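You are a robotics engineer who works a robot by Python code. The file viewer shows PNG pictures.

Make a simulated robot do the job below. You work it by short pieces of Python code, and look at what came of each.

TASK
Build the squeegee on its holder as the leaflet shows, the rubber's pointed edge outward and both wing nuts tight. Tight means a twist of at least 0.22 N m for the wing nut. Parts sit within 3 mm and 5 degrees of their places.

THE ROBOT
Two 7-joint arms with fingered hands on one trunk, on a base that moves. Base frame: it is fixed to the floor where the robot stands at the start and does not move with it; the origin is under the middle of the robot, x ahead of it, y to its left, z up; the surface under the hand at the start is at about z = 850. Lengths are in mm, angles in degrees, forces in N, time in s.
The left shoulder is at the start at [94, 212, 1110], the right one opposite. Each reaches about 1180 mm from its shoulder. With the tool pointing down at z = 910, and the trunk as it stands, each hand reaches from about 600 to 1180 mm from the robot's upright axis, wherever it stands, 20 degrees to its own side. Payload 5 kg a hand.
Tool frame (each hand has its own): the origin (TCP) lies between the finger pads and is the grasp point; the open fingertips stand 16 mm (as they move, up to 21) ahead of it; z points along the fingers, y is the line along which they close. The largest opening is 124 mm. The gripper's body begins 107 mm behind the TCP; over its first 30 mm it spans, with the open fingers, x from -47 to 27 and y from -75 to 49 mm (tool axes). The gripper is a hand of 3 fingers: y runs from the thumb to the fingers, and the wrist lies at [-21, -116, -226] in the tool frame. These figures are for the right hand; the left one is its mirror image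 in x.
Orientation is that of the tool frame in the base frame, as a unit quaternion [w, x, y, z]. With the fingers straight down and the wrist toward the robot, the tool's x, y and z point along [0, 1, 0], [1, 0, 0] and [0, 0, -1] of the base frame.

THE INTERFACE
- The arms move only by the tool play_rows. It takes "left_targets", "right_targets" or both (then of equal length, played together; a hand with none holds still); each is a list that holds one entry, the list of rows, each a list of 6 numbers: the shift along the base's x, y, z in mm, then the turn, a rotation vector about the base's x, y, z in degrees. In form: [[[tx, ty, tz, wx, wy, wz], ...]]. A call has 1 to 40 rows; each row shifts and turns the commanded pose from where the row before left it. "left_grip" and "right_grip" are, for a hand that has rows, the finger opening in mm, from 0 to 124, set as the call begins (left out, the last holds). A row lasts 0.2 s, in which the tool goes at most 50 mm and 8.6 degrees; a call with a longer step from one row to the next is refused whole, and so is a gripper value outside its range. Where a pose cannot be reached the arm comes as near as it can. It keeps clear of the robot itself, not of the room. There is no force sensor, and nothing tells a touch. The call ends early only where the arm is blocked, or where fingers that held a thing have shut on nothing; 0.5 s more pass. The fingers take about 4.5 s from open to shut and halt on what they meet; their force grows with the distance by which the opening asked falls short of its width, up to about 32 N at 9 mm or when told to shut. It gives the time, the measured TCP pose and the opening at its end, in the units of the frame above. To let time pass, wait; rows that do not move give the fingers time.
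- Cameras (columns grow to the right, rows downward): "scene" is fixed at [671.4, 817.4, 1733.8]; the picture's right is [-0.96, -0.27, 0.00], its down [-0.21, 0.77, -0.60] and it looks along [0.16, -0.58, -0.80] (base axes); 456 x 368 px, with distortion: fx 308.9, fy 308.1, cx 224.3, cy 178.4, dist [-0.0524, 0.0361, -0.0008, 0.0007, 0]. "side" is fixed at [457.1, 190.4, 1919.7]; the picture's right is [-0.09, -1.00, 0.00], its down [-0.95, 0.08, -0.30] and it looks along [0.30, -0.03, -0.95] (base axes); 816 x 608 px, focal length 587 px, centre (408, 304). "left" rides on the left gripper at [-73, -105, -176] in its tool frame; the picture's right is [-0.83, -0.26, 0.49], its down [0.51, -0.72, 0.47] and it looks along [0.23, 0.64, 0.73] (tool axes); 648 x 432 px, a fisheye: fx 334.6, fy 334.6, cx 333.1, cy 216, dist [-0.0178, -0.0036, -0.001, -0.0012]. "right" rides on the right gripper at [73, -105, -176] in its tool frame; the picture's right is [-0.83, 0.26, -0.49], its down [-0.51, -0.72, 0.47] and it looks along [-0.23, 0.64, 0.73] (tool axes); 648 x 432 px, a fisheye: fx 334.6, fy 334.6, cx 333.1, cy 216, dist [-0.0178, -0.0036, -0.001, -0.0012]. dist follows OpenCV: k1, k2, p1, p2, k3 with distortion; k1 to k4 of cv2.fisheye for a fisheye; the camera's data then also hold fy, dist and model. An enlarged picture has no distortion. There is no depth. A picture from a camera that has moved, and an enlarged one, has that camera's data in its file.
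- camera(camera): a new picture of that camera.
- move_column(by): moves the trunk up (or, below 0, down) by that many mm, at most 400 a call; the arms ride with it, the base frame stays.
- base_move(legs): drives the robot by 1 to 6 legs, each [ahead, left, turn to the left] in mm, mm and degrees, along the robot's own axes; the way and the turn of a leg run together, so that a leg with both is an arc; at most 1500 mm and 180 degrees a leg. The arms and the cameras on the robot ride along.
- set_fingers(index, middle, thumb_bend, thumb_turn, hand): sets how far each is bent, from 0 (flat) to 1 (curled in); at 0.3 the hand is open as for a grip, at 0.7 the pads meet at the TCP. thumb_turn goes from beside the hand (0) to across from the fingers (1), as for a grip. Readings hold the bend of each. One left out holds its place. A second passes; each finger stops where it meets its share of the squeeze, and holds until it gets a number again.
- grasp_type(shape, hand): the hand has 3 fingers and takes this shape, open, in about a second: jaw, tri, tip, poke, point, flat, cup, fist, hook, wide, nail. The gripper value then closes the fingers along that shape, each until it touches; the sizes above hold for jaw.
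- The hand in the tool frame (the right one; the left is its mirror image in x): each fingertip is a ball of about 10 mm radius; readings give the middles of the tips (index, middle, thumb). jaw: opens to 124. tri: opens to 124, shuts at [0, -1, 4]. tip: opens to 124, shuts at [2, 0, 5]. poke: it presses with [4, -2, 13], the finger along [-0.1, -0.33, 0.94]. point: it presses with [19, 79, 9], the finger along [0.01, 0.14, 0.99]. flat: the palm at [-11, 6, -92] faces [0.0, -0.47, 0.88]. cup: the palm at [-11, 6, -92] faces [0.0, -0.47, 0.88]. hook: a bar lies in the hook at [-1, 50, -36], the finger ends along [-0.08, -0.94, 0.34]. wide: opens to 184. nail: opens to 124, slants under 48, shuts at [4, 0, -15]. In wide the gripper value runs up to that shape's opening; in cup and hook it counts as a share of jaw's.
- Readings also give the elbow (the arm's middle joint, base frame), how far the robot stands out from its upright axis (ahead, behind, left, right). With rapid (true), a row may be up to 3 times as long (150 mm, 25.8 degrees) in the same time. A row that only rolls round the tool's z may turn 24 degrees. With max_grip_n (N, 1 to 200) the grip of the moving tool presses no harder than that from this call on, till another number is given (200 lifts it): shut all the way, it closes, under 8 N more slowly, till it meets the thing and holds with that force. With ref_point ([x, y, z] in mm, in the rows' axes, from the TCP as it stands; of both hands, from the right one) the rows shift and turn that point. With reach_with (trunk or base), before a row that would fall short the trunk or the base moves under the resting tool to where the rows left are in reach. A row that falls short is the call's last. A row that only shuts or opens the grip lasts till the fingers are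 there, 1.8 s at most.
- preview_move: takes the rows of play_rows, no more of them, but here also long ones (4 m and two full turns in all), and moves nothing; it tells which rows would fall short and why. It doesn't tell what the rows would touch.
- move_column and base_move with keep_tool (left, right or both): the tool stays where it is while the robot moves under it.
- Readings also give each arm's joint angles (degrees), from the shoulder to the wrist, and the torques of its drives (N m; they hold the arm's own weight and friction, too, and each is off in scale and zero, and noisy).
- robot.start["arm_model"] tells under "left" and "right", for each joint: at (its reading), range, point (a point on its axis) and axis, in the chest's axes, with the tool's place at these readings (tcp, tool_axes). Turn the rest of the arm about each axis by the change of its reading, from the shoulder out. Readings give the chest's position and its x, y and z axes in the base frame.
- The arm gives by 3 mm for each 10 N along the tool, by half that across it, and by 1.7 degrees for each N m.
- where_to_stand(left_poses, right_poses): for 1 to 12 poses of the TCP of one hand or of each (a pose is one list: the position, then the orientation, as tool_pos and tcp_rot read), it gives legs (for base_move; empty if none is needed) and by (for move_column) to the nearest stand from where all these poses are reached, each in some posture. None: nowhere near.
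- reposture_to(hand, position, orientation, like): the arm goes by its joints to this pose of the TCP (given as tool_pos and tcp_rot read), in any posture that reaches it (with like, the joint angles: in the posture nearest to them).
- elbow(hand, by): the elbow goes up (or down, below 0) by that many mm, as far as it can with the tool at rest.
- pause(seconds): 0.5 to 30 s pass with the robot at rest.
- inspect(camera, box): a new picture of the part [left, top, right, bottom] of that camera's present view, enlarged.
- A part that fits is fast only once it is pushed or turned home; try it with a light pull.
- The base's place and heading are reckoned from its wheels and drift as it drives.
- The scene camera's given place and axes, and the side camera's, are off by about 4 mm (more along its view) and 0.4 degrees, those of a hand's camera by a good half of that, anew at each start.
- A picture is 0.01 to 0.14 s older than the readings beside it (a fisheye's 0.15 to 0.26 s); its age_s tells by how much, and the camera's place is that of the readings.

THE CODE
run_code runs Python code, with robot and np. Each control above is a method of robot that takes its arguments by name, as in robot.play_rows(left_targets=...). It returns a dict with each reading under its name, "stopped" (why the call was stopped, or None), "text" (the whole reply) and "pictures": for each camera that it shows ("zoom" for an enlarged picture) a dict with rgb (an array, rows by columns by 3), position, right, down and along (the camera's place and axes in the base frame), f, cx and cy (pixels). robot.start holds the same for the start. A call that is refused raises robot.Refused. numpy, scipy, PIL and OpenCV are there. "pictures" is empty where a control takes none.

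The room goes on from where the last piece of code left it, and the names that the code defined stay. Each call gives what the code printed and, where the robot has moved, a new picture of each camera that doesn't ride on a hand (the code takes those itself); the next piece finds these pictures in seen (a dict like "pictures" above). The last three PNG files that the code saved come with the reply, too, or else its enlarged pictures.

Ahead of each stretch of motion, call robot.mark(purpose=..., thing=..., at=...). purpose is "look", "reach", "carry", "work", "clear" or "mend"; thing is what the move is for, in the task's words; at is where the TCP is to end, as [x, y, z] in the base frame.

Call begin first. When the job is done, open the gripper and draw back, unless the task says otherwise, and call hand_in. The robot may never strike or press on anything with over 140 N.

Request:
begin()

```text
The code runs in /workdir/runs/start0.
time: 0.0
left_tool_pos: [605.3, 475.4, 1098.6]
left_tcp_rot: [-0.001, 0.707, 0.708, 0.0]
left_finger_gap: 123.3
left_shape: jaw
left_bend: [0.3, 0.3, 0.3, 0.97]
left_fingertips: [[-8.9, 71.1, 4.6], [16.4, 70.9, 4.3], [-0.4, -72.2, 2.3]]
left_joint angles: [75.1, 75.3, -2.0, 118.7, 77.6, -98.0, 28.6]
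left_joint torques: [20.09, 23.54, 14.78, -0.41, -0.51, 1.38, 0.23]
left_elbow: [199.6, 674.2, 1038.7]
right_tool_pos: [698.8, -18.4, 1095.6]
right_tcp_rot: [0.0, 0.708, 0.706, 0.0]
right_finger_gap: 123.5
right_shape: jaw
right_bend: [0.3, 0.3, 0.3, 0.97]
right_fingertips: [[8.8, 71.3, 3.8], [-15.1, 71.6, 4.9], [-0.5, -71.7, 2.4]]
right_joint angles: [116.9, 26.7, -52.3, 114.4, 56.4, -115.2, 66.4]
right_joint torques: [36.47, -6.03, 10.53, 0.65, -1.45, 0.64, 0.5]
right_elbow: [534.1, -399.8, 1072.0]
trunk travel left (down, up): [-300.0, 263.0]
robot x, y, heading: [-3.1, 1.0, -0.0]
stands out: [795.0, 294.0, 763.0, 491.0]
chest position: [79.4, -1.1, 1122.3]
chest axes: [[0.8195, 0.0, -0.573], [0.0, 1.0, 0.0], [0.573, 0.0, 0.8195]]
at 0 s; pictures: scene, side
```

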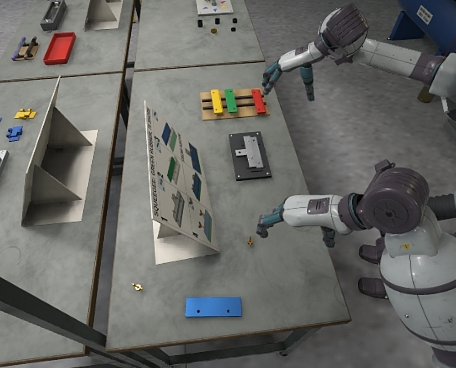

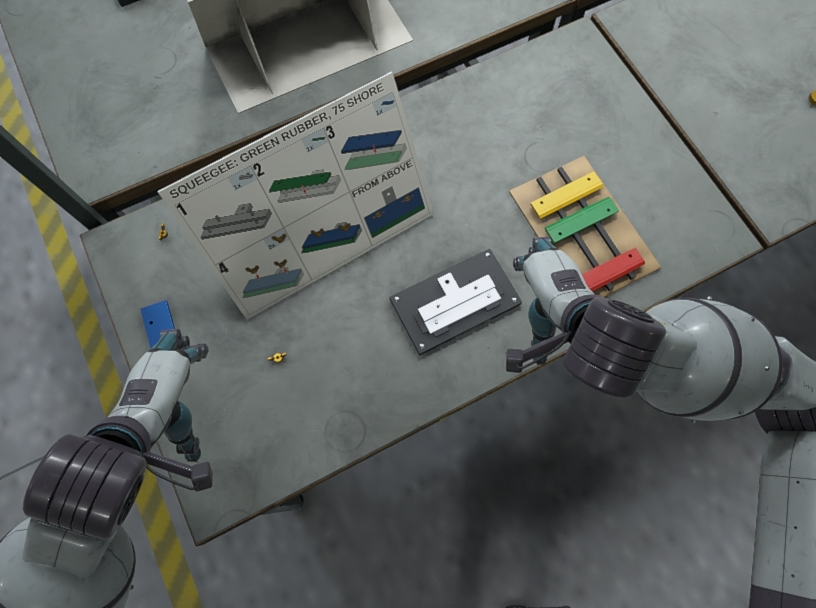

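```python
from PIL import Image
import cv2
def save(p,name):
    Image.fromarray(np.asarray(p['rgb']).astype(np.uint8)).save(name)
r=robot.inspect(camera='side',box=[150,60,450,330]); print(r['text']); z=r['pictures']['zoom']; print({k:v for k,v in z.items() if k!='rgb'}, z['rgb'].shape); save(z,'a.png')
r=robot.inspect(camera='side',box=[380,235,540,365]); z=r['pictures']['zoom']; save(z,'b.png')
r=robot.inspect(camera='side',box=[500,145,680,305]); z=r['pictures']['zoom']; save(z,'c.png')
print(robot.start.keys()); print(robot.start['arm_model'])
```

```text
2.25 times; it has an f, cx and cy of its own
{'position': array([ 457.1,  190.4, 1919.7]), 'right': array([-0.0859, -0.9963,  0.    ]), 'down': array([-0.9492,  0.0819, -0.304 ]), 'along': array([ 0.3028, -0.0261, -0.9527]), 'f': 1321.5, 'cx': 651.2, 'cy': 549.5, 'age_s': 0.06} (608, 816, 3)
dict_keys(['stopped', 'text', 'time', 'left_tool_pos', 'left_tcp_rot', 'left_finger_gap', 'left_shape', 'left_bend', 'left_fingertips', 'left_joint angles', 'left_joint torques', 'left_elbow', 'right_tool_pos', 'right_tcp_rot', 'right_finger_gap', 'right_shape', 'right_bend', 'right_fingertips', 'right_joint angles', 'right_joint torques', 'right_elbow', 'trunk travel left (down, up)', 'robot x, y, heading', 'stands out', 'chest position', 'chest axes', 'pictures', 'arm_model'])
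{'left': {'at': [75.08, 75.26, -2.05, 118.73, 77.59, -98.04, 28.55], 'range': [[-66.0, 170.0], [-23.0, 147.0], [-147.0, 147.0], [2.0, 144.0], [-164.0, 164.0], [-115.0, 115.0], [-172.0, 172.0]], 'point': [[20.0, 127.9, 0.0], [20.0, 211.7, 0.0], [55.3, 350.5, -9.4], [148.0, 674.1, 3.0], [180.1, 637.5, 140.5], [221.2, 495.6, 401.9], [273.5, 495.6, 384.8]], 'axis': [[0.0, -1.0, 0.0], [0.2575, 0.0, 0.9663], [-0.2458, -0.9671, 0.0655], [0.9247, -0.2542, -0.2834], [-0.1367, 0.4728, -0.8705], [-0.1482, -0.8786, -0.454], [-0.9507, 0.0001, 0.3101]], 'slides': [False, False, False, False, False, False, False], 'tcp': [445.2, 474.2, 283.3], 'tool_axes': [[0.0, 1.0, -0.0005], [0.8198, 0.0003, 0.5727], [0.5727, -0.0004, -0.8198]]}, 'right': {'at': [116.91, 26.7, -52.32, 114.39, 56.36, -115.17, 66.41], 'range': [[-66.0, 170.0], [-23.0, 147.0], [-147.0, 147.0], [2.0, 144.0], [-164.0, 164.0], [-115.0, 115.0], [-172.0, 172.0]], 'point': [[20.0, -128.0, 0.0], [20.0, -211.7, 0.0], [134.3, -276.2, 58.0], [402.6, -401.3, 218.8], [387.9, -288.3, 309.8], [300.2, -39.2, 452.7], [352.5, -39.2, 435.7]], 'axis': [[0.0, -1.0, 0.0], [0.4526, 0.0, -0.8917], [0.7966, -0.4493, 0.4043], [-0.6031, -0.5461, 0.5814], [-0.2921, 0.8294, 0.4761], [0.2839, -0.4002, 0.8713], [0.9508, 0.0, -0.3097]], 'slides': [False, False, False, False, False, False, False], 'tcp': [524.3, -17.9, 334.2], 'tool_axes': [[0.0, 1.0, 0.0001], [0.8196, -0.0001, 0.5729], [0.5729, 0.0001, -0.8196]]}}
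at 0 s; pictures: a.png, b.png, c.png
```

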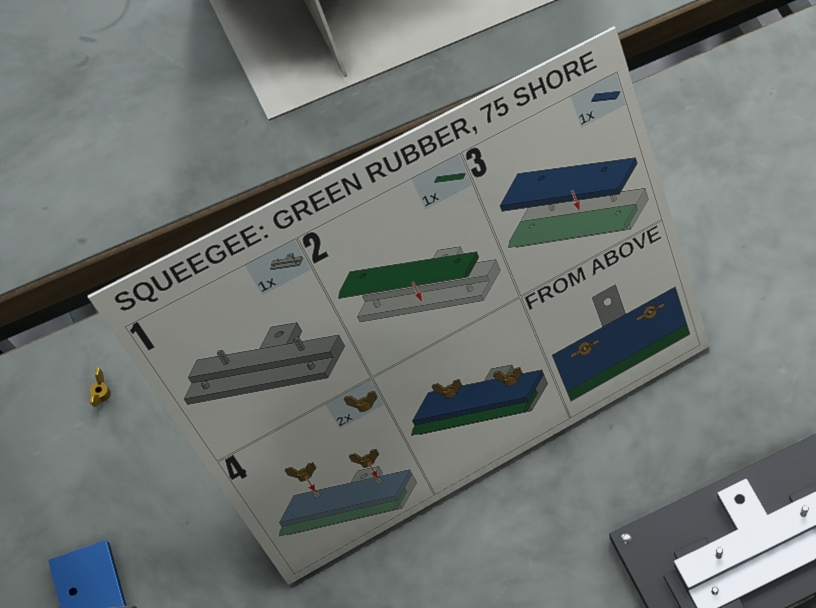

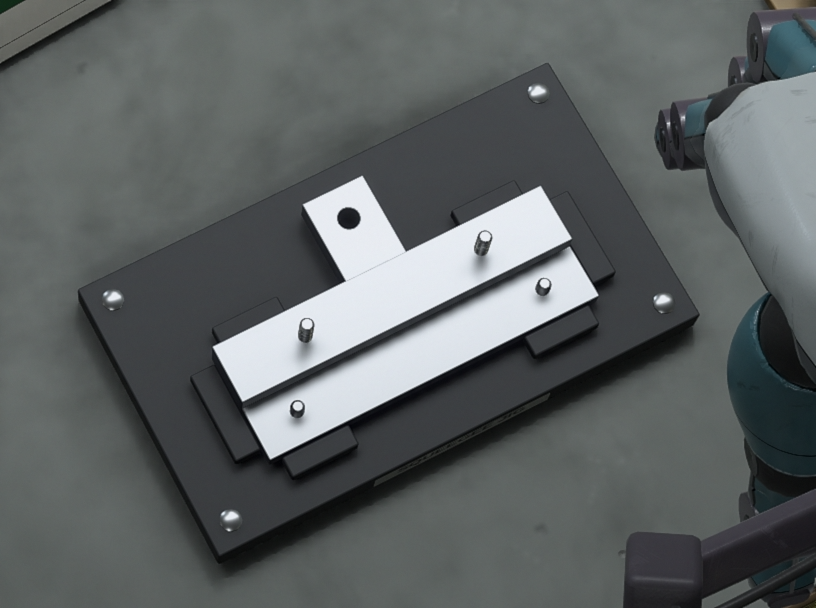

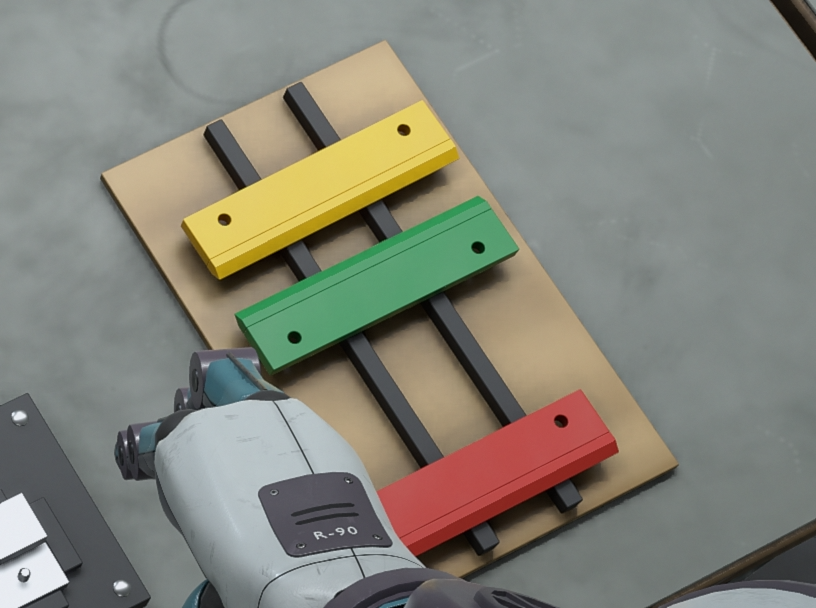

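```python
Z={}
def zoom(cam,box,name):
    r=robot.inspect(camera=cam,box=box); z=r['pictures']['zoom']; save(z,name+'.png'); Z[name]=z; return z
zoom('side',[190,150,350,260],'a')
zoom('side',[320,100,440,250],'b')
zoom('side',[230,205,370,310],'c')
```

```text
at 0 s; pictures: a.png, b.png, c.png
```

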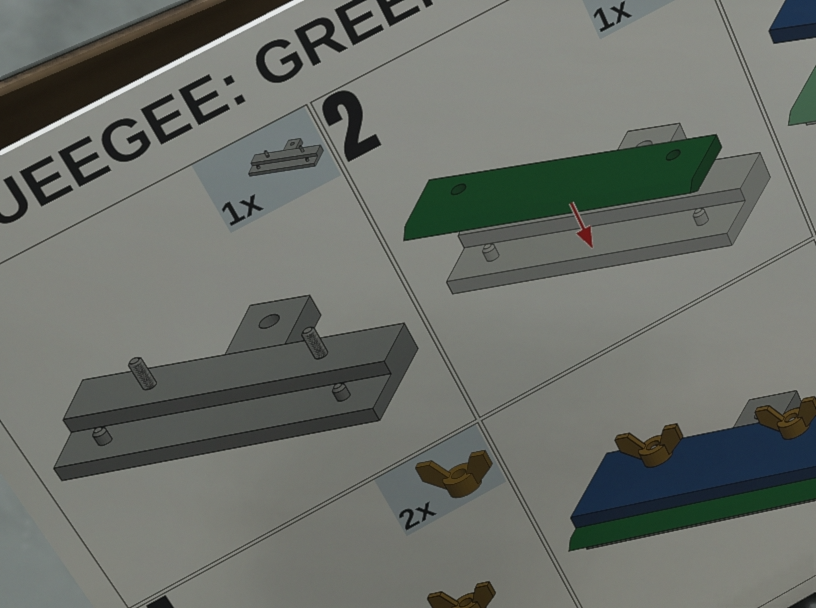

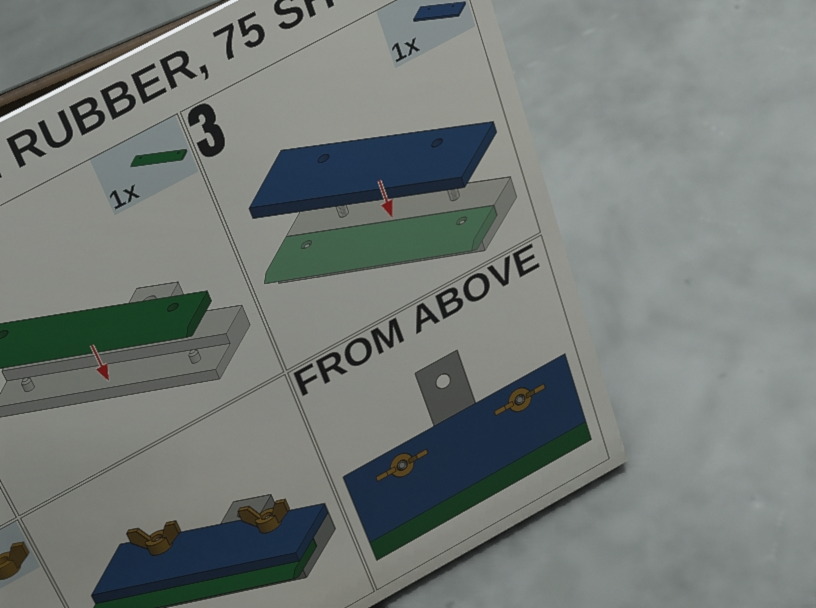

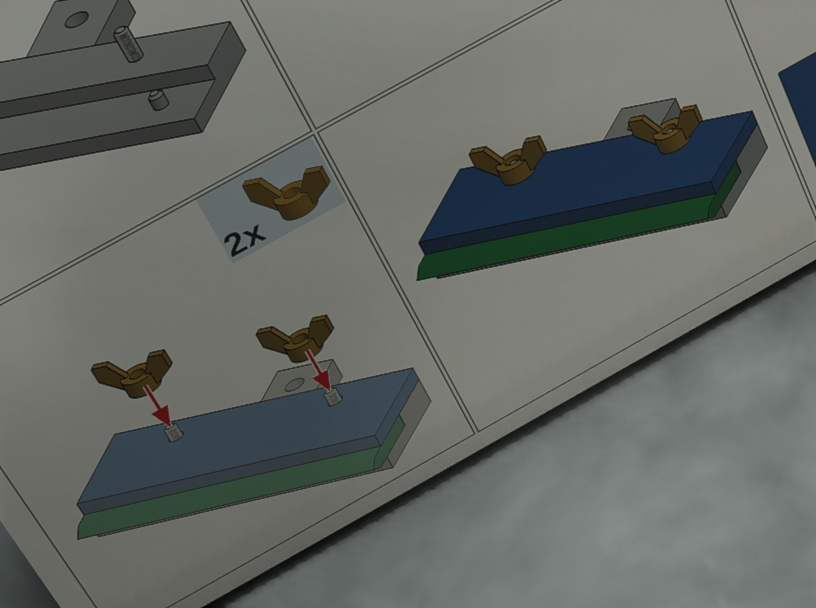

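```python
zoom('scene',[195,78,275,130],'s_rub')
zoom('scene',[215,125,290,185],'s_hold')
zoom('scene',[175,280,255,335],'s_plate')
```

```text
at 0 s; pictures: s_rub.png, s_hold.png, s_plate.png
```

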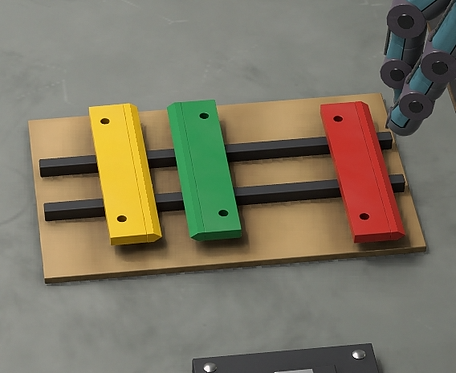

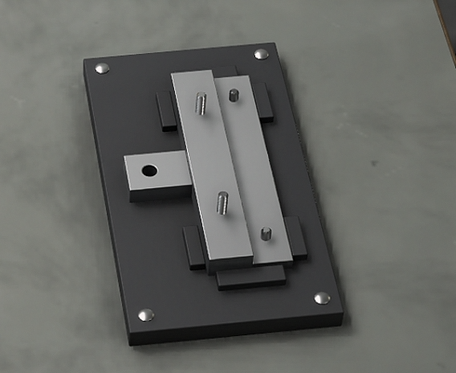

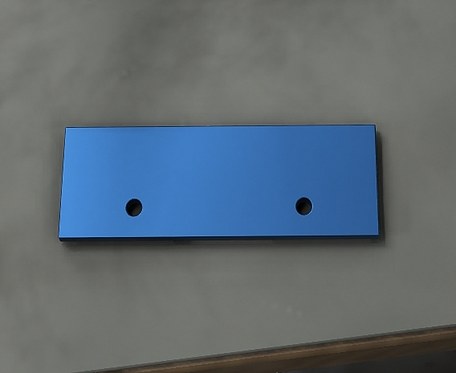

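```python
def up(z,box,k,name=None):
    im=Image.fromarray(np.asarray(z['rgb']).astype(np.uint8)).crop(box)
    im=im.resize((im.width*k,im.height*k),Image.BICUBIC)
    if name: im.save(name+'.png')
    return im
zoom('side',[247,335,307,380],'n1')
zoom('side',[132,210,192,255],'n2')
zoom('side',[110,275,230,365],'pl')
for k in ['n1','n2','pl']: print({kk:v for kk,v in Z[k].items() if kk in('f','cx','cy')})
```

```text
{'f': 7928.9, 'cx': 2178.0, 'cy': -418.8}
{'f': 7928.9, 'cx': 3731.7, 'cy': 1270.0}
{'f': 3964.5, 'cx': 2015.8, 'cy': 195.9}
at 0 s; pictures: n1.png, n2.png, pl.png
```

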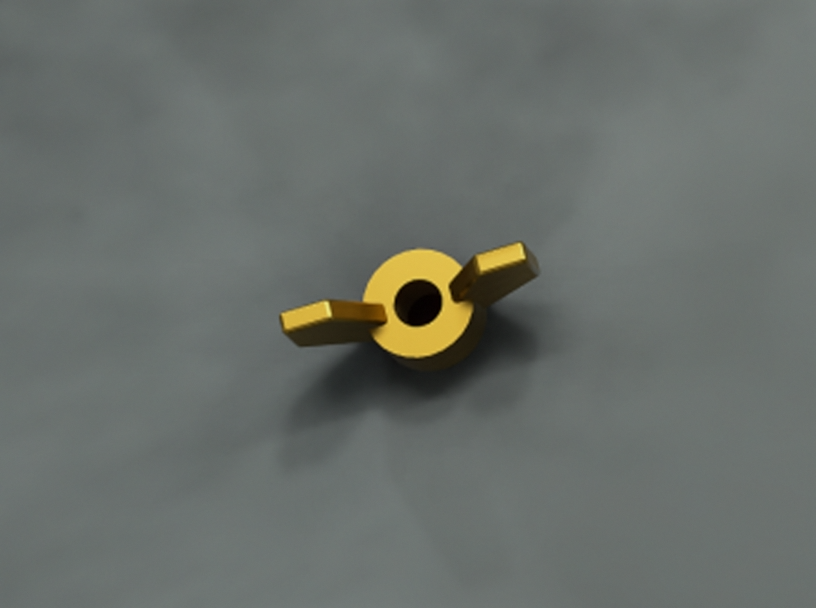

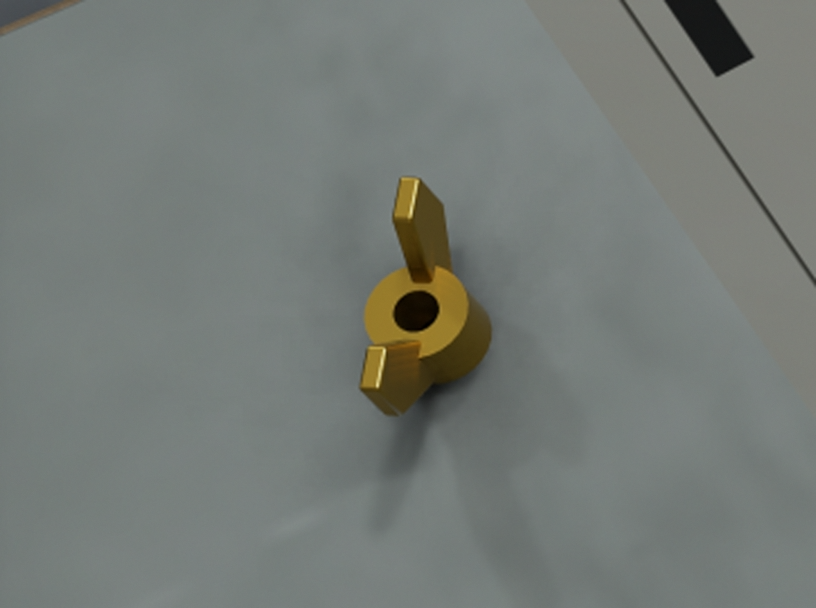

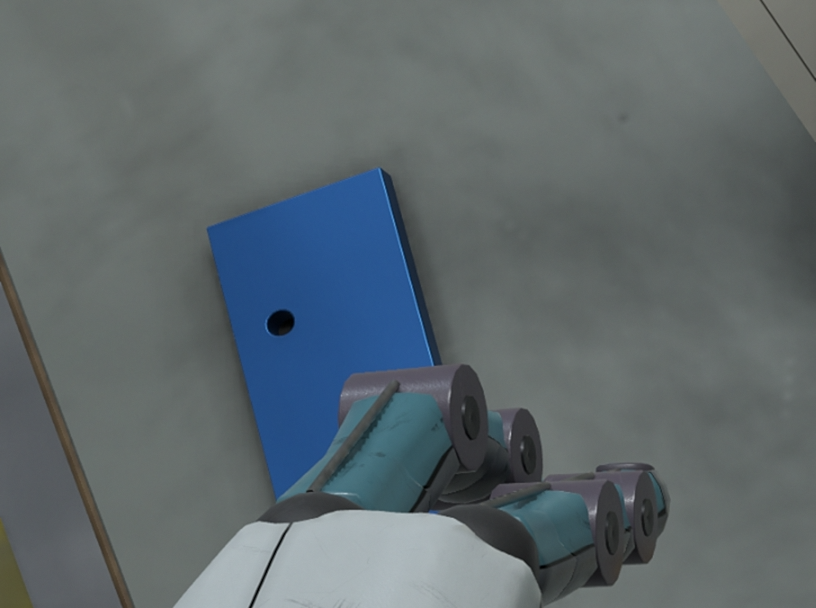

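```python
zoom('scene',[235,229,265,253],'s_n1')
zoom('scene',[122,276,152,300],'s_n2')
zoom('scene',[215,85,250,115],'s_g')
for k in ['s_n1','s_n2','s_g']: print({kk:v for kk,v in Z[k].items() if kk !='rgb'})
```

```text
{'position': array([ 671.4,  817.4, 1733.8]), 'right': array([-0.9639, -0.2664,  0.    ]), 'down': array([-0.2134,  0.772 , -0.5987]), 'along': array([ 0.1595, -0.5771, -0.8009]), 'f': 4681.5, 'cx': -162.7, 'cy': -768.2, 'age_s': 0.047}
{'position': array([ 671.4,  817.4, 1733.8]), 'right': array([-0.9639, -0.2664,  0.    ]), 'down': array([-0.2134,  0.772 , -0.5987]), 'along': array([ 0.1595, -0.5771, -0.8009]), 'f': 4578.7, 'cx': 1537.1, 'cy': -1461.2, 'age_s': 0.047}
{'position': array([ 671.4,  817.4, 1733.8]), 'right': array([-0.9639, -0.2664,  0.    ]), 'down': array([-0.2134,  0.772 , -0.5987]), 'along': array([ 0.1595, -0.5771, -0.8009]), 'f': 3792.4, 'cx': 127.2, 'cy': 1153.7, 'age_s': 0.047}
at 0 s; pictures: s_n1.png, s_n2.png, s_g.png
```

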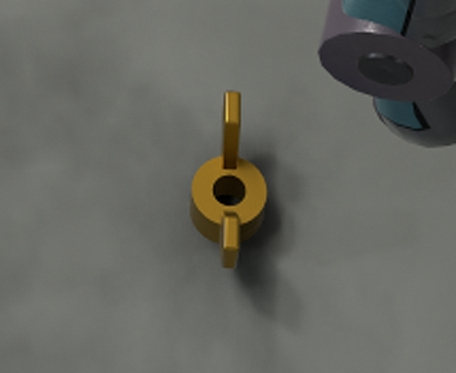

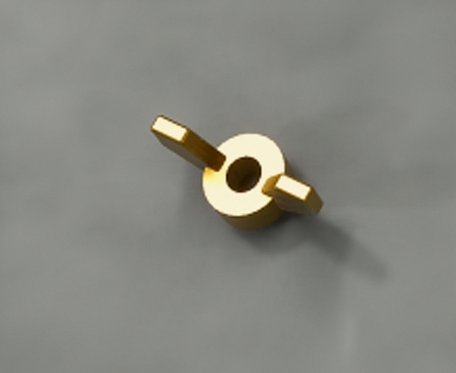

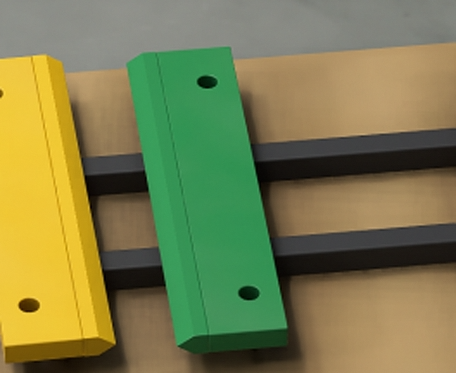

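```python
def ray(z,u,v):
    d=np.array(z['along'])+np.array(z['right'])*(u-z['cx'])/z['f']+np.array(z['down'])*(v-z['cy'])/z['f']
    return np.array(z['position'],float),d/np.linalg.norm(d)
def onz(z,u,v,h):
    o,d=ray(z,u,v); return o+d*(h-o[2])/d[2]
def tri(*obs):
    A=np.zeros((3,3));b=np.zeros(3);R=[]
    for z,u,v in obs:
        o,d=ray(z,u,v);M=np.eye(3)-np.outer(d,d);A+=M;b+=M@o;R.append((o,M))
    p=np.linalg.solve(A,b)
    return p,[round(float(np.linalg.norm(M@(p-o))),2) for o,M in R]
def proj(z,P):
    q=np.asarray(P,float)-z['position']
    return np.stack([z['cx']+z['f']*(q@z['right'])/(q@z['along']),z['cy']+z['f']*(q@z['down'])/(q@z['along'])],-1)
np.set_printoptions(precision=2,suppress=True,linewidth=150)
zoom('side',[410,265,510,340],'h')
zoom('scene',[228,130,275,175],'s_h')
zoom('side',[538,188,628,253],'g')
```

```text
at 0 s; pictures: h.png, s_h.png, g.png
```

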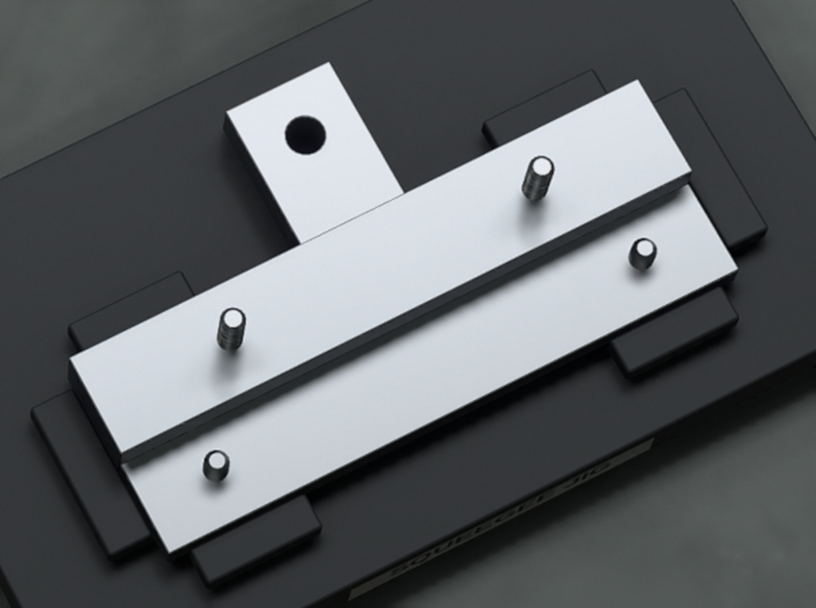

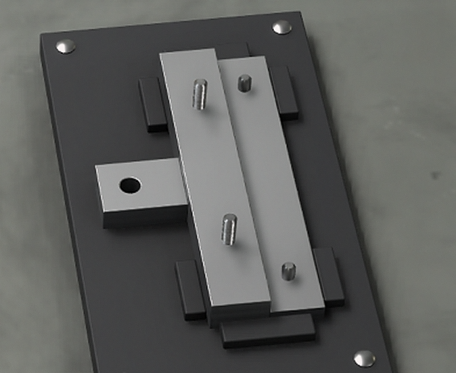

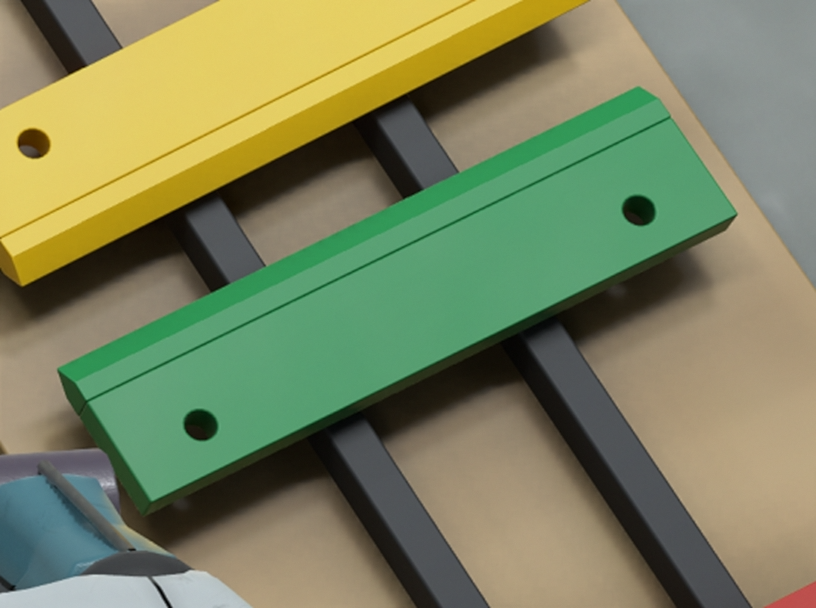

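```python
F={
'studL_top':[('h',233,318),('s_h',229.5,216.5)],
'studR_top':[('h',542,165.5),('s_h',200,82)],
'pinL_top':[('h',217,460),('s_h',289,265)],
'pinR_top':[('h',645,247),('s_h',245,77)],
'tabhole':[('h',305,135),('s_h',129.5,185)],
'backL':[('h',70,358),('s_h',210.5,305.5)],
'backR':[('h',638,80),('s_h',160,53)],
'stepL':[('h',121,453),('s_h',269.5,301.5)],
'stepR':[('h',691,171),('s_h',214,48.5)],
'frontL':[('h',170,553),('s_h',324.5,308)],
'frontR':[('h',737,268),('s_h',265,56)],
'gholeL':[('g',200.5,424.5),('s_g',248.5,293)],
'gholeR':[('g',639,210),('s_g',206.5,81.5)],
'gbackL':[('g',150,503),('s_g',287,329.5)],
'gbackR':[('g',737,214),('s_g',231,47)],
'gtipL':[('g',58,370),('s_g',176,345)],
'gtipR':[('g',640,86),('s_g',127,63)],
'n1':[('n1',418,302),('s_n1',229,190)],
'n2':[('n2',416,311),('s_n2',243,174)],
'plhole':[('pl',280,323),('s_plate',134,207.5)],
'plc1':[('pl',207,229),('s_plate',59.5,237)],
'plc2':[('pl',381,168),('s_plate',66,127.5)],
}
P={}
for k,v in F.items():
    p,e=tri(*[(Z[a],u,w) for a,u,w in v]);P[k]=p;print(k,p,e)
for a,b in [('studL_top','studR_top'),('pinL_top','pinR_top'),('gholeL','gholeR'),('backL','backR'),('gbackL','gbackR'),('plc1','plc2')]:
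    d=P[a]-P[b];print(a,b,np.linalg.norm(d),np.degrees(np.arctan2(d[1],d[0])))
for c in ['left','right']:
    r=robot.camera(camera=c);z=r['pictures'][c];save(z,c+'.png');Z[c+'0']=z;print({k:v for k,v in z.items() if k!='rgb'})
```

```text
studL_top [769.08 109.04 917.2 ] [1.52, 1.52]
studR_top [798.34  36.81 918.34] [1.5, 1.5]
pinL_top [741.07 114.76 901.01] [1.9, 1.9]
pinR_top [782.01  13.79 903.18] [1.7, 1.7]
tabhole [817.27  86.65 898.39] [1.38, 1.38]
backL [768.11 145.04 900.47] [1.5, 1.5]
backR [821.96  10.31 904.03] [1.41, 1.41]
stepL [744.93 135.8  900.  ] [1.78, 1.78]
stepR [798.99   1.23 904.28] [1.47, 1.47]
frontL [722.67 126.81 892.53] [2.13, 2.13]
frontR [776.92  -7.25 897.43] [1.87, 1.87]
gholeL [ 894.27 -136.39  900.71] [1.01, 1.01]
gholeR [ 934.54 -236.08  903.36] [0.61, 0.61]
gbackL [ 877.87 -123.25  899.9 ] [1.03, 1.03]
gbackR [ 931.19 -256.09  904.11] [0.88, 0.88]
gtipL [ 911.65 -110.15  896.13] [0.6, 0.6]
gtipR [ 965.2  -243.42  899.57] [0.64, 0.64]
n1 [705.99 406.54 875.71] [2.01, 2.01]
n2 [974.16 625.34 873.19] [1.03, 1.03]
plhole [793.12 640.06 871.83] [1.46, 1.46]
plc1 [822.24 661.46 871.67] [1.36, 1.36]
plc2 [836.02 614.31 871.34] [1.43, 1.43]
studL_top studR_top 77.94504896291008 112.05424272686577
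pinL_top pinR_top 108.97195425344759 112.06940394809212
gholeL gholeR 107.55179565065633 111.99586577800441
backL backR 145.14110012329306 111.78660946514404
gbackL gbackR 143.2083727976299 111.86803548848007
plc1 plc2 49.12989662294293 106.29924104112024
{'position': array([ 501.2,  400.6, 1274.7]), 'right': array([-0.26, -0.83, -0.49]), 'down': array([-0.72,  0.51, -0.47]), 'along': array([ 0.64,  0.23, -0.73]), 'f': 334.6, 'cx': 333.1, 'cy': 216.0, 'fy': 334.6, 'dist': array([-0.02, -0.  , -0.  , -0.  ]), 'model': 'fisheye', 'age_s': 0.159}
{'position': array([ 594.3,   54.9, 1270.8]), 'right': array([ 0.26, -0.83,  0.49]), 'down': array([-0.72, -0.51, -0.47]), 'along': array([ 0.64, -0.23, -0.73]), 'f': 334.6, 'cx': 333.1, 'cy': 216.0, 'fy': 334.6, 'dist': array([-0.02, -0.  , -0.  , -0.  ]), 'model': 'fisheye', 'age_s': 0.166}
at 0 s; pictures: left.png, right.png
```

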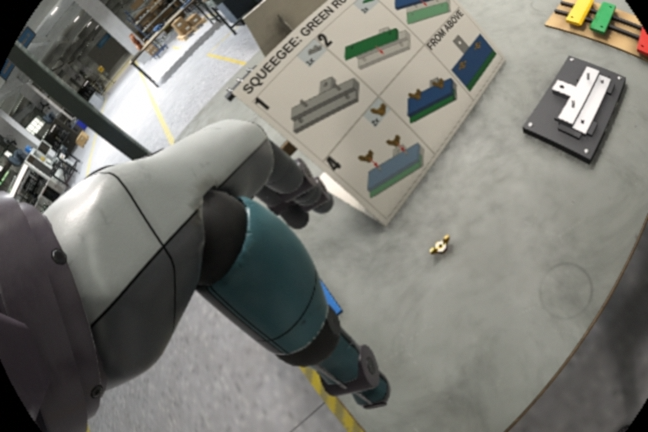

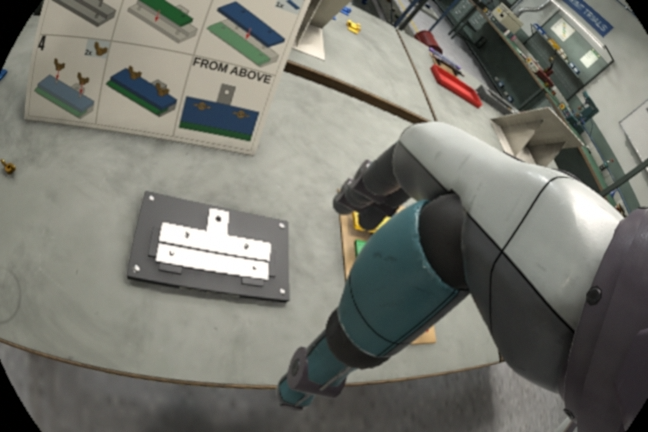

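```python
zoom('right',[120,180,300,310],'r0_h')
zoom('left',[515,50,640,165],'l0_h')
zoom('left',[412,225,468,265],'l0_n1')
for k in ['r0_h','l0_h','l0_n1']: print({kk:(v.tolist() if hasattr(v,'tolist') else v) for kk,v in Z[k].items() if kk !='rgb'},Z[k]['rgb'].shape)
r=robot.camera(camera='right');print(r['text']); print(r.keys())
```

```text
{'position': [594.3, 54.9, 1270.8], 'right': [0.2616, -0.8299, 0.4928], 'down': [-0.7219, -0.5072, -0.4708], 'along': [0.6407, -0.2326, -0.7318], 'f': 959.2, 'cx': 743.4, 'cy': 220.8, 'age_s': 0.166} (648, 648, 3)
{'position': [501.2, 400.6, 1274.7], 'right': [-0.2611, -0.8302, -0.4926], 'down': [-0.7214, 0.5068, -0.472], 'along': [0.6415, 0.2321, -0.7312], 'f': 643.2, 'cx': -395.3, 'cy': 661.3, 'age_s': 0.159} (648, 648, 3)
{'position': [501.2, 400.6, 1274.7], 'right': [-0.2611, -0.8302, -0.4926], 'down': [-0.7214, 0.5068, -0.472], 'along': [0.6415, 0.2321, -0.7312], 'f': 2417.3, 'cx': -488.3, 'cy': 101.4, 'age_s': 0.159} (648, 648, 3)
taken
dict_keys(['stopped', 'text', 'taken', 'pictures'])
at 0 s; pictures: r0_h.png, l0_h.png, l0_n1.png
```

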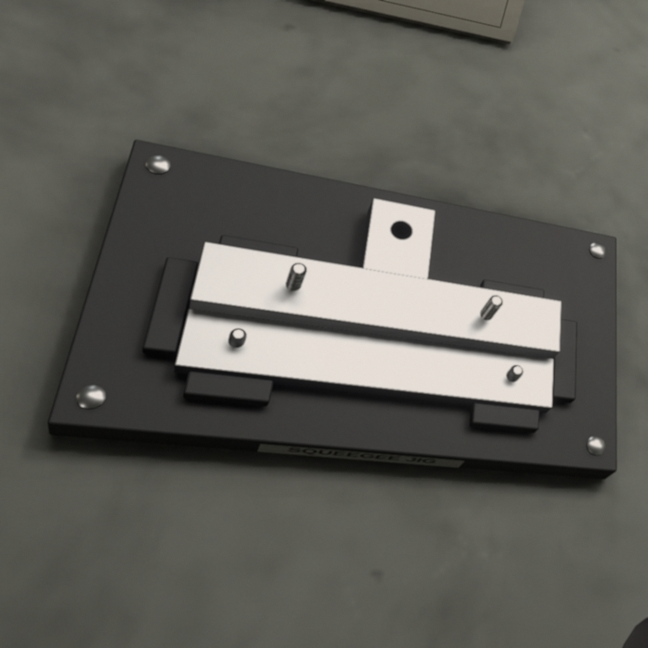

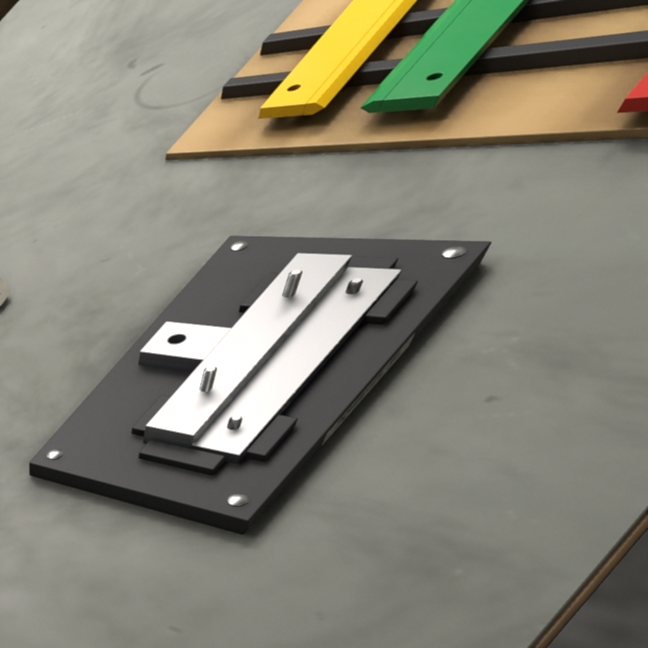

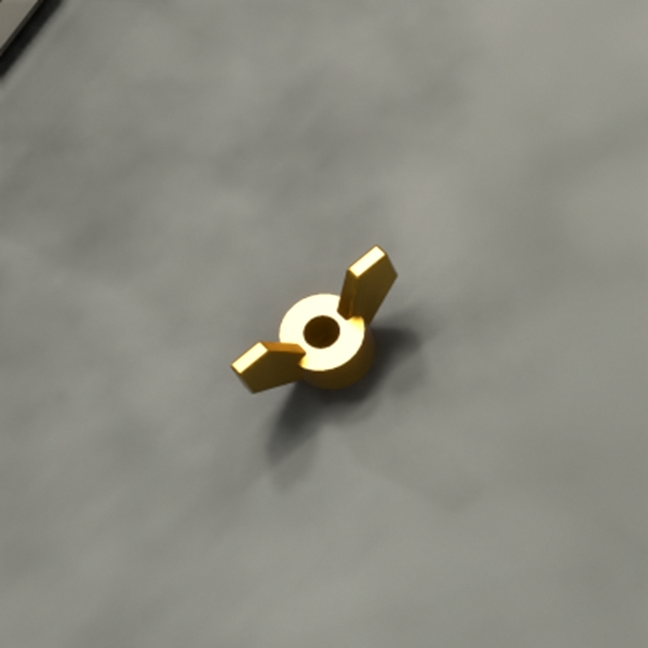

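```python
from scipy.spatial.transform import Rotation as Rot
from scipy.optimize import least_squares
zoom('right',[0,150,36,184],'r0_n1')
zoom('left',[560,0,640,50],'l0_g')
from PIL import ImageDraw
def sheet(items,name,r=14,k=6,cols=6):
    W=2*r*k
    im=Image.new('RGB',(cols*W,((len(items)+cols-1)//cols)*W))
    for i,(lab,zn,u,v) in enumerate(items):
        a=np.asarray(Z[zn]['rgb']).astype(np.uint8)
        M=np.array([[k,0,W/2-k*u],[0,k,W/2-k*v]],float)
        t=Image.fromarray(cv2.warpAffine(a,M,(W,W),flags=cv2.INTER_CUBIC))
        d=ImageDraw.Draw(t);c=W//2
        d.line([c-8,c,c+8,c],fill=(255,0,0));d.line([c,c-8,c,c+8],fill=(255,0,0));d.text((2,2),lab+' '+zn,fill=(255,0,255))
        im.paste(t,((i%cols)*W,(i//cols)*W))
    im.save(name+'.png')
add={'studL_top':[('r0_h',299,268),('l0_h',210,369.5)],
'studR_top':[('r0_h',496,300),('l0_h',296,272)],
'pinL_top':[('r0_h',238,333),('l0_h',235,419)],
'pinR_top':[('r0_h',517,369),('l0_h',356,281)],
'tabhole':[('r0_h',401,230),('l0_h',176.5,339)],
'backL':[('r0_h',204,242),('l0_h',145,427)],
'backR':[('r0_h',561,300),('l0_h',297,253)],
'stepL':[('r0_h',190.5,299),('l0_h',193,434)],
'stepR':[('r0_h',559,351),('l0_h',351,255)],
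'frontL':[('r0_h',175.5,365),('l0_h',239,455)],
'frontR':[('r0_h',552,407),('l0_h',401,269)],
'gholeL':[('l0_h',434,76)],
'n1':[('l0_n1',321.5,332)]}
for k,v in add.items(): F[k]+=v
sheet([(k,)+o for k,v in F.items() for o in v],'sheet',r=10,k=6,cols=8)
```

```text
at 0 s; pictures: r0_n1.png, l0_g.png, sheet.png
```

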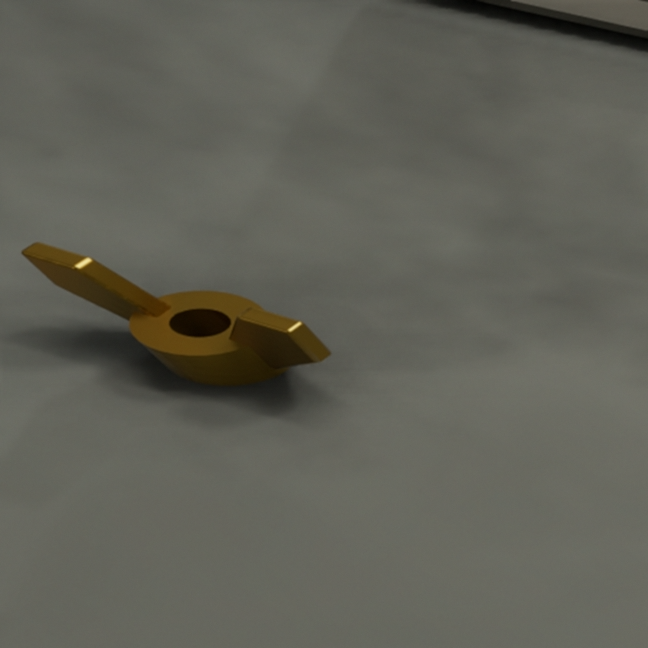

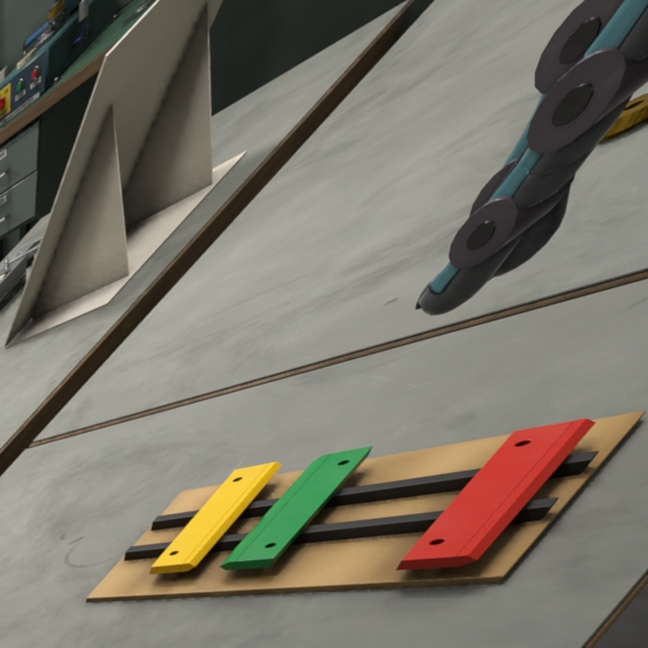

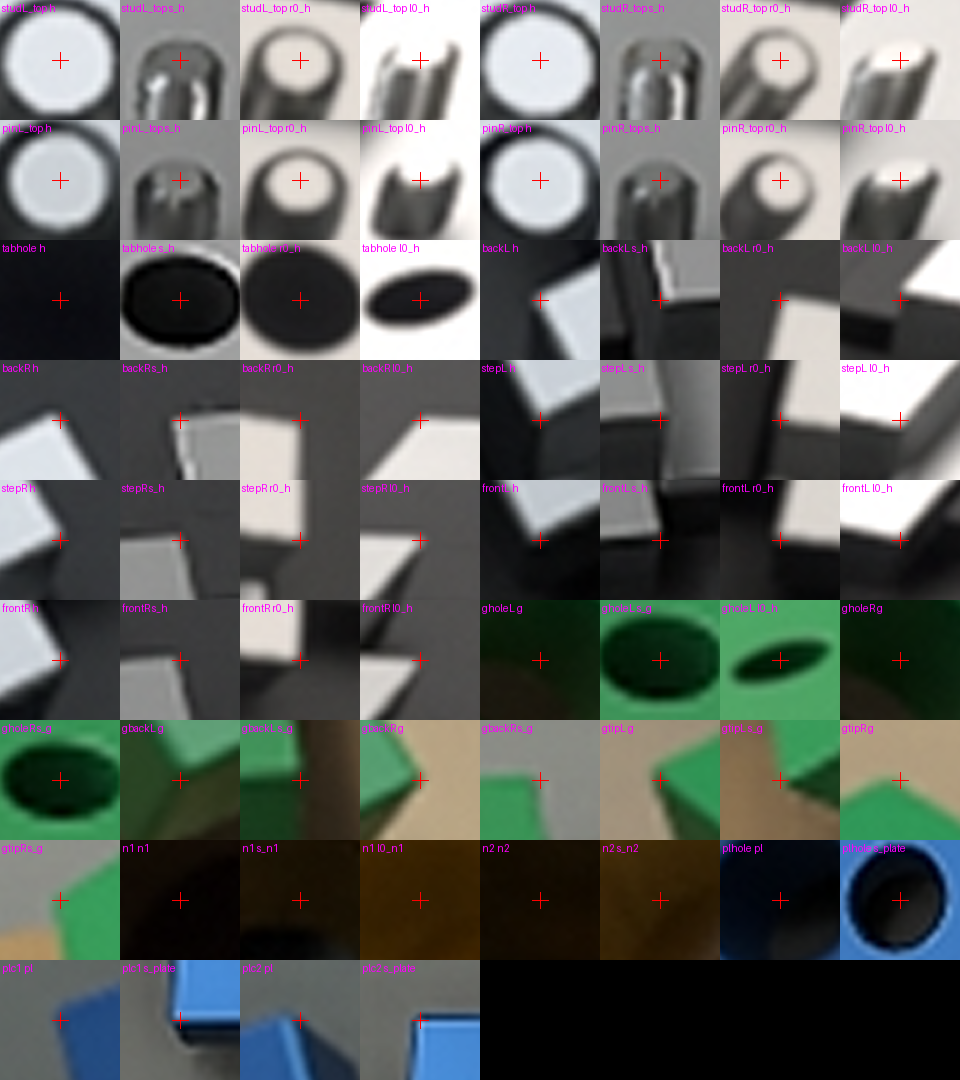

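```python
F['n1'].append(('r0_n1',200,322.5))
F['gholeL'].append(('l0_g',270,545.5));F['gholeR'].append(('l0_g',343.5,462.5))
CAM={}
for k,z in Z.items():
    p=np.array(z['position'])
    CAM[k]='side' if abs(p[2]-1919.7)<.1 else 'scene' if abs(p[2]-1733.8)<.1 else 'left' if p[1]>300 else 'right'
def zoom(cam,box,name,sv=True):
    r=robot.inspect(camera=cam,box=[int(round(b)) for b in box]); z=r['pictures']['zoom']
    if sv: save(z,name+'.png')
    Z[name]=z; CAM[name]=cam; return z
cams=['side','scene','left','right']
CAL={c:np.zeros(6) for c in cams}
def cor(name,cal=None):
    z=Z[name];x=(cal or CAL)[CAM[name]]
    R=np.stack([z['right'],z['down'],z['along']],1)
    R2=R@Rot.from_rotvec(np.radians(x[3:])).as_matrix()
    return dict(position=np.array(z['position'])+R@x[:3],right=R2[:,0],down=R2[:,1],along=R2[:,2],f=z['f'],cx=z['cx']-.5,cy=z['cy']-.5)
SAMEZ=[('studL_top','studR_top'),('pinL_top','pinR_top'),('backL','backR'),('backL','stepL'),('backL','stepR'),('frontL','frontR'),('gholeL','gholeR'),('gholeL','gbackL'),('gholeL','gbackR'),('gtipL','gtipR'),('n1','n2'),('plhole','plc1'),('plhole','plc2')]
KNOWN={}
def BA(verbose=True):
    keys=list(F)
    for k in keys:
        if k not in P: P[k]=tri(*[(cor(a),u,v) for a,u,v in F[k]])[0]
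    x0=np.concatenate([CAL[c] for c in cams]+[P[k] for k in keys])
    def res(x):
        cal={c:x[6*i:6*i+6] for i,c in enumerate(cams)};pts={k:x[24+3*i:27+3*i] for i,k in enumerate(keys)}
        C={};r=[]
        for k in keys:
            for a,u,v in F[k]:
                if a not in C:C[a]=cor(a,cal)
                z=C[a];d=(pts[k]-z['position'])@z['along']
                s=np.hypot(0.7,0.15*z['f']/d)
                r+=list((proj(z,pts[k])-[u,v])/s)
        for c in cams:
            s=np.array([2.5,2.5,4,.25,.25,.25])*(1 if c in('side','scene') else .55)
            r+=list(cal[c]/s)
        for a,b in SAMEZ:r.append((pts[a][2]-pts[b][2])/.1)
        for k,(p,s) in KNOWN.items(): r+=list((pts[k]-p)/s)
        return np.array(r)
    s=least_squares(res,x0);x=s.x
    cov=np.linalg.inv(s.jac.T@s.jac);sd=np.sqrt(np.diag(cov))
    for i,c in enumerate(cams):
        CAL[c]=x[6*i:6*i+6];print(c,CAL[c],sd[6*i:6*i+6])
    for i,k in enumerate(keys):
        P[k]=x[24+3*i:27+3*i]
        if verbose:print(k,P[k],sd[24+3*i:27+3*i])
    print('rms',np.sqrt(np.mean(s.fun**2)),np.abs(s.fun).max())
BA()
for a,b in [('studL_top','studR_top'),('pinL_top','pinR_top'),('gholeL','gholeR'),('backL','backR'),('gbackL','gbackR'),('plc1','plc2')]:
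    d=P[a]-P[b];print(a,b,np.linalg.norm(d),np.degrees(np.arctan2(d[1],d[0])))
```

```text
side [0.07 0.08 0.28 0.11 0.21 0.01] [1.62 1.89 2.25 0.11 0.09 0.08]
scene [-1.51 -0.93  9.51 -0.35 -0.5   0.02] [1.98 1.53 2.45 0.08 0.11 0.1 ]
left [-1.76  1.55 -0.3  -0.12 -0.08  0.13] [1.06 1.07 1.47 0.1  0.1  0.08]
right [ 1.5   0.43 -0.04 -0.   -0.1   0.03] [1.12 1.13 1.52 0.12 0.1  0.08]
studL_top [779.41 102.48 894.5 ] [1.64 1.26 2.21]
studR_top [809.62  28.34 894.5 ] [1.74 1.44 2.21]
pinL_top [751.08 108.35 877.9 ] [1.58 1.25 2.27]
pinR_top [793.46   4.53 877.9 ] [1.72 1.51 2.27]
tabhole [828.7   79.43 875.04] [1.79 1.35 2.3 ]
backL [778.01 139.57 878.81] [1.64 1.2  2.25]
backR [834.43   0.93 878.82] [1.83 1.53 2.26]
stepL [754.53 129.95 878.8 ] [1.58 1.21 2.25]
stepR [810.86  -8.53 878.81] [1.77 1.55 2.26]
frontL [732.08 120.74 870.8 ] [1.54 1.22 2.3 ]
frontR [788.71 -17.7  870.83] [1.73 1.57 2.3 ]
gholeL [ 909.55 -150.88  872.12] [2.14 2.03 2.42]
gholeR [ 951.95 -254.81  872.12] [2.33 2.41 2.42]
gbackL [ 892.4  -136.96  872.1 ] [2.08 1.98 2.42]
gbackR [ 948.92 -275.94  872.13] [2.33 2.49 2.42]
gtipL [ 926.89 -123.53  868.25] [2.17 1.95 2.43]
gtipR [ 983.53 -262.45  868.25] [2.43 2.45 2.43]
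n1 [714.07 405.13 858.48] [1.49 1.17 2.3 ]
n2 [984.38 626.44 858.48] [2.29 1.76 2.31]
plhole [801.07 640.98 857.26] [1.78 1.72 2.39]
plc1 [830.42 662.6  857.26] [1.86 1.8  2.39]
plc2 [844.37 614.97 857.25] [1.88 1.67 2.39]
rms 0.6142935907242356 2.377447791256301
studL_top studR_top 80.05583473501018 112.17114351845329
pinL_top pinR_top 112.13607639780957 112.20436827111034
gholeL gholeR 112.24913400513682 112.19027536129892
backL backR 149.68258267843865 112.14293505438559
gbackL gbackR 150.03848676022326 112.13018850298015
plc1 plc2 49.62871679834084 106.32554367782713
at 0 s; pictures: none, as the robot has not moved
```

```python
def fproj(z,Pt):
    q=np.asarray(Pt,float)-z['position'];x,y,w=q@z['right'],q@z['down'],q@z['along']
    if z.get('model')=='fisheye':
        r=np.hypot(x,y);th=np.arctan2(r,w);k=[-0.0178,-0.0036,-0.001,-0.0012]
        td=th*(1+k[0]*th**2+k[1]*th**4+k[2]*th**6+k[3]*th**8)
        return np.array([z['cx']+z['f']*td*x/r,z['cy']+z['f']*td*y/r])
    a,b=x/w,y/w
    if 'dist' in z:
        r2=a*a+b*b;s=1-0.0524*r2+0.0361*r2*r2;a*=s;b*=s
    return np.array([z['cx']+z['f']*a,z['cy']+z['f']*b])
def look(cam,Pt,half,name,sv=True):
    z=robot.camera(camera=cam)['pictures'][cam];H,W=z['rgb'].shape[:2]
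    uv=fproj(z,Pt);h=half*z['f']/np.linalg.norm(np.asarray(Pt)-z['position'])
    hv=h*(1 if cam in('left','right') else H/W)
    box=[max(0,uv[0]-h),max(0,uv[1]-hv),min(W,uv[0]+h),min(H,uv[1]+hv)]
    return zoom(cam,box,name,sv)
look('right',(P['studL_top']+P['pinL_top'])/2-[0,0,5],30,'r0_stud')
look('left',(P['studL_top']+P['pinL_top'])/2-[0,0,5],32,'l0_stud')
look('left',P['gholeL']+[0,10,-5],40,'l0_gend')
```

```text
at 0 s; pictures: r0_stud.png, l0_stud.png, l0_gend.png
```

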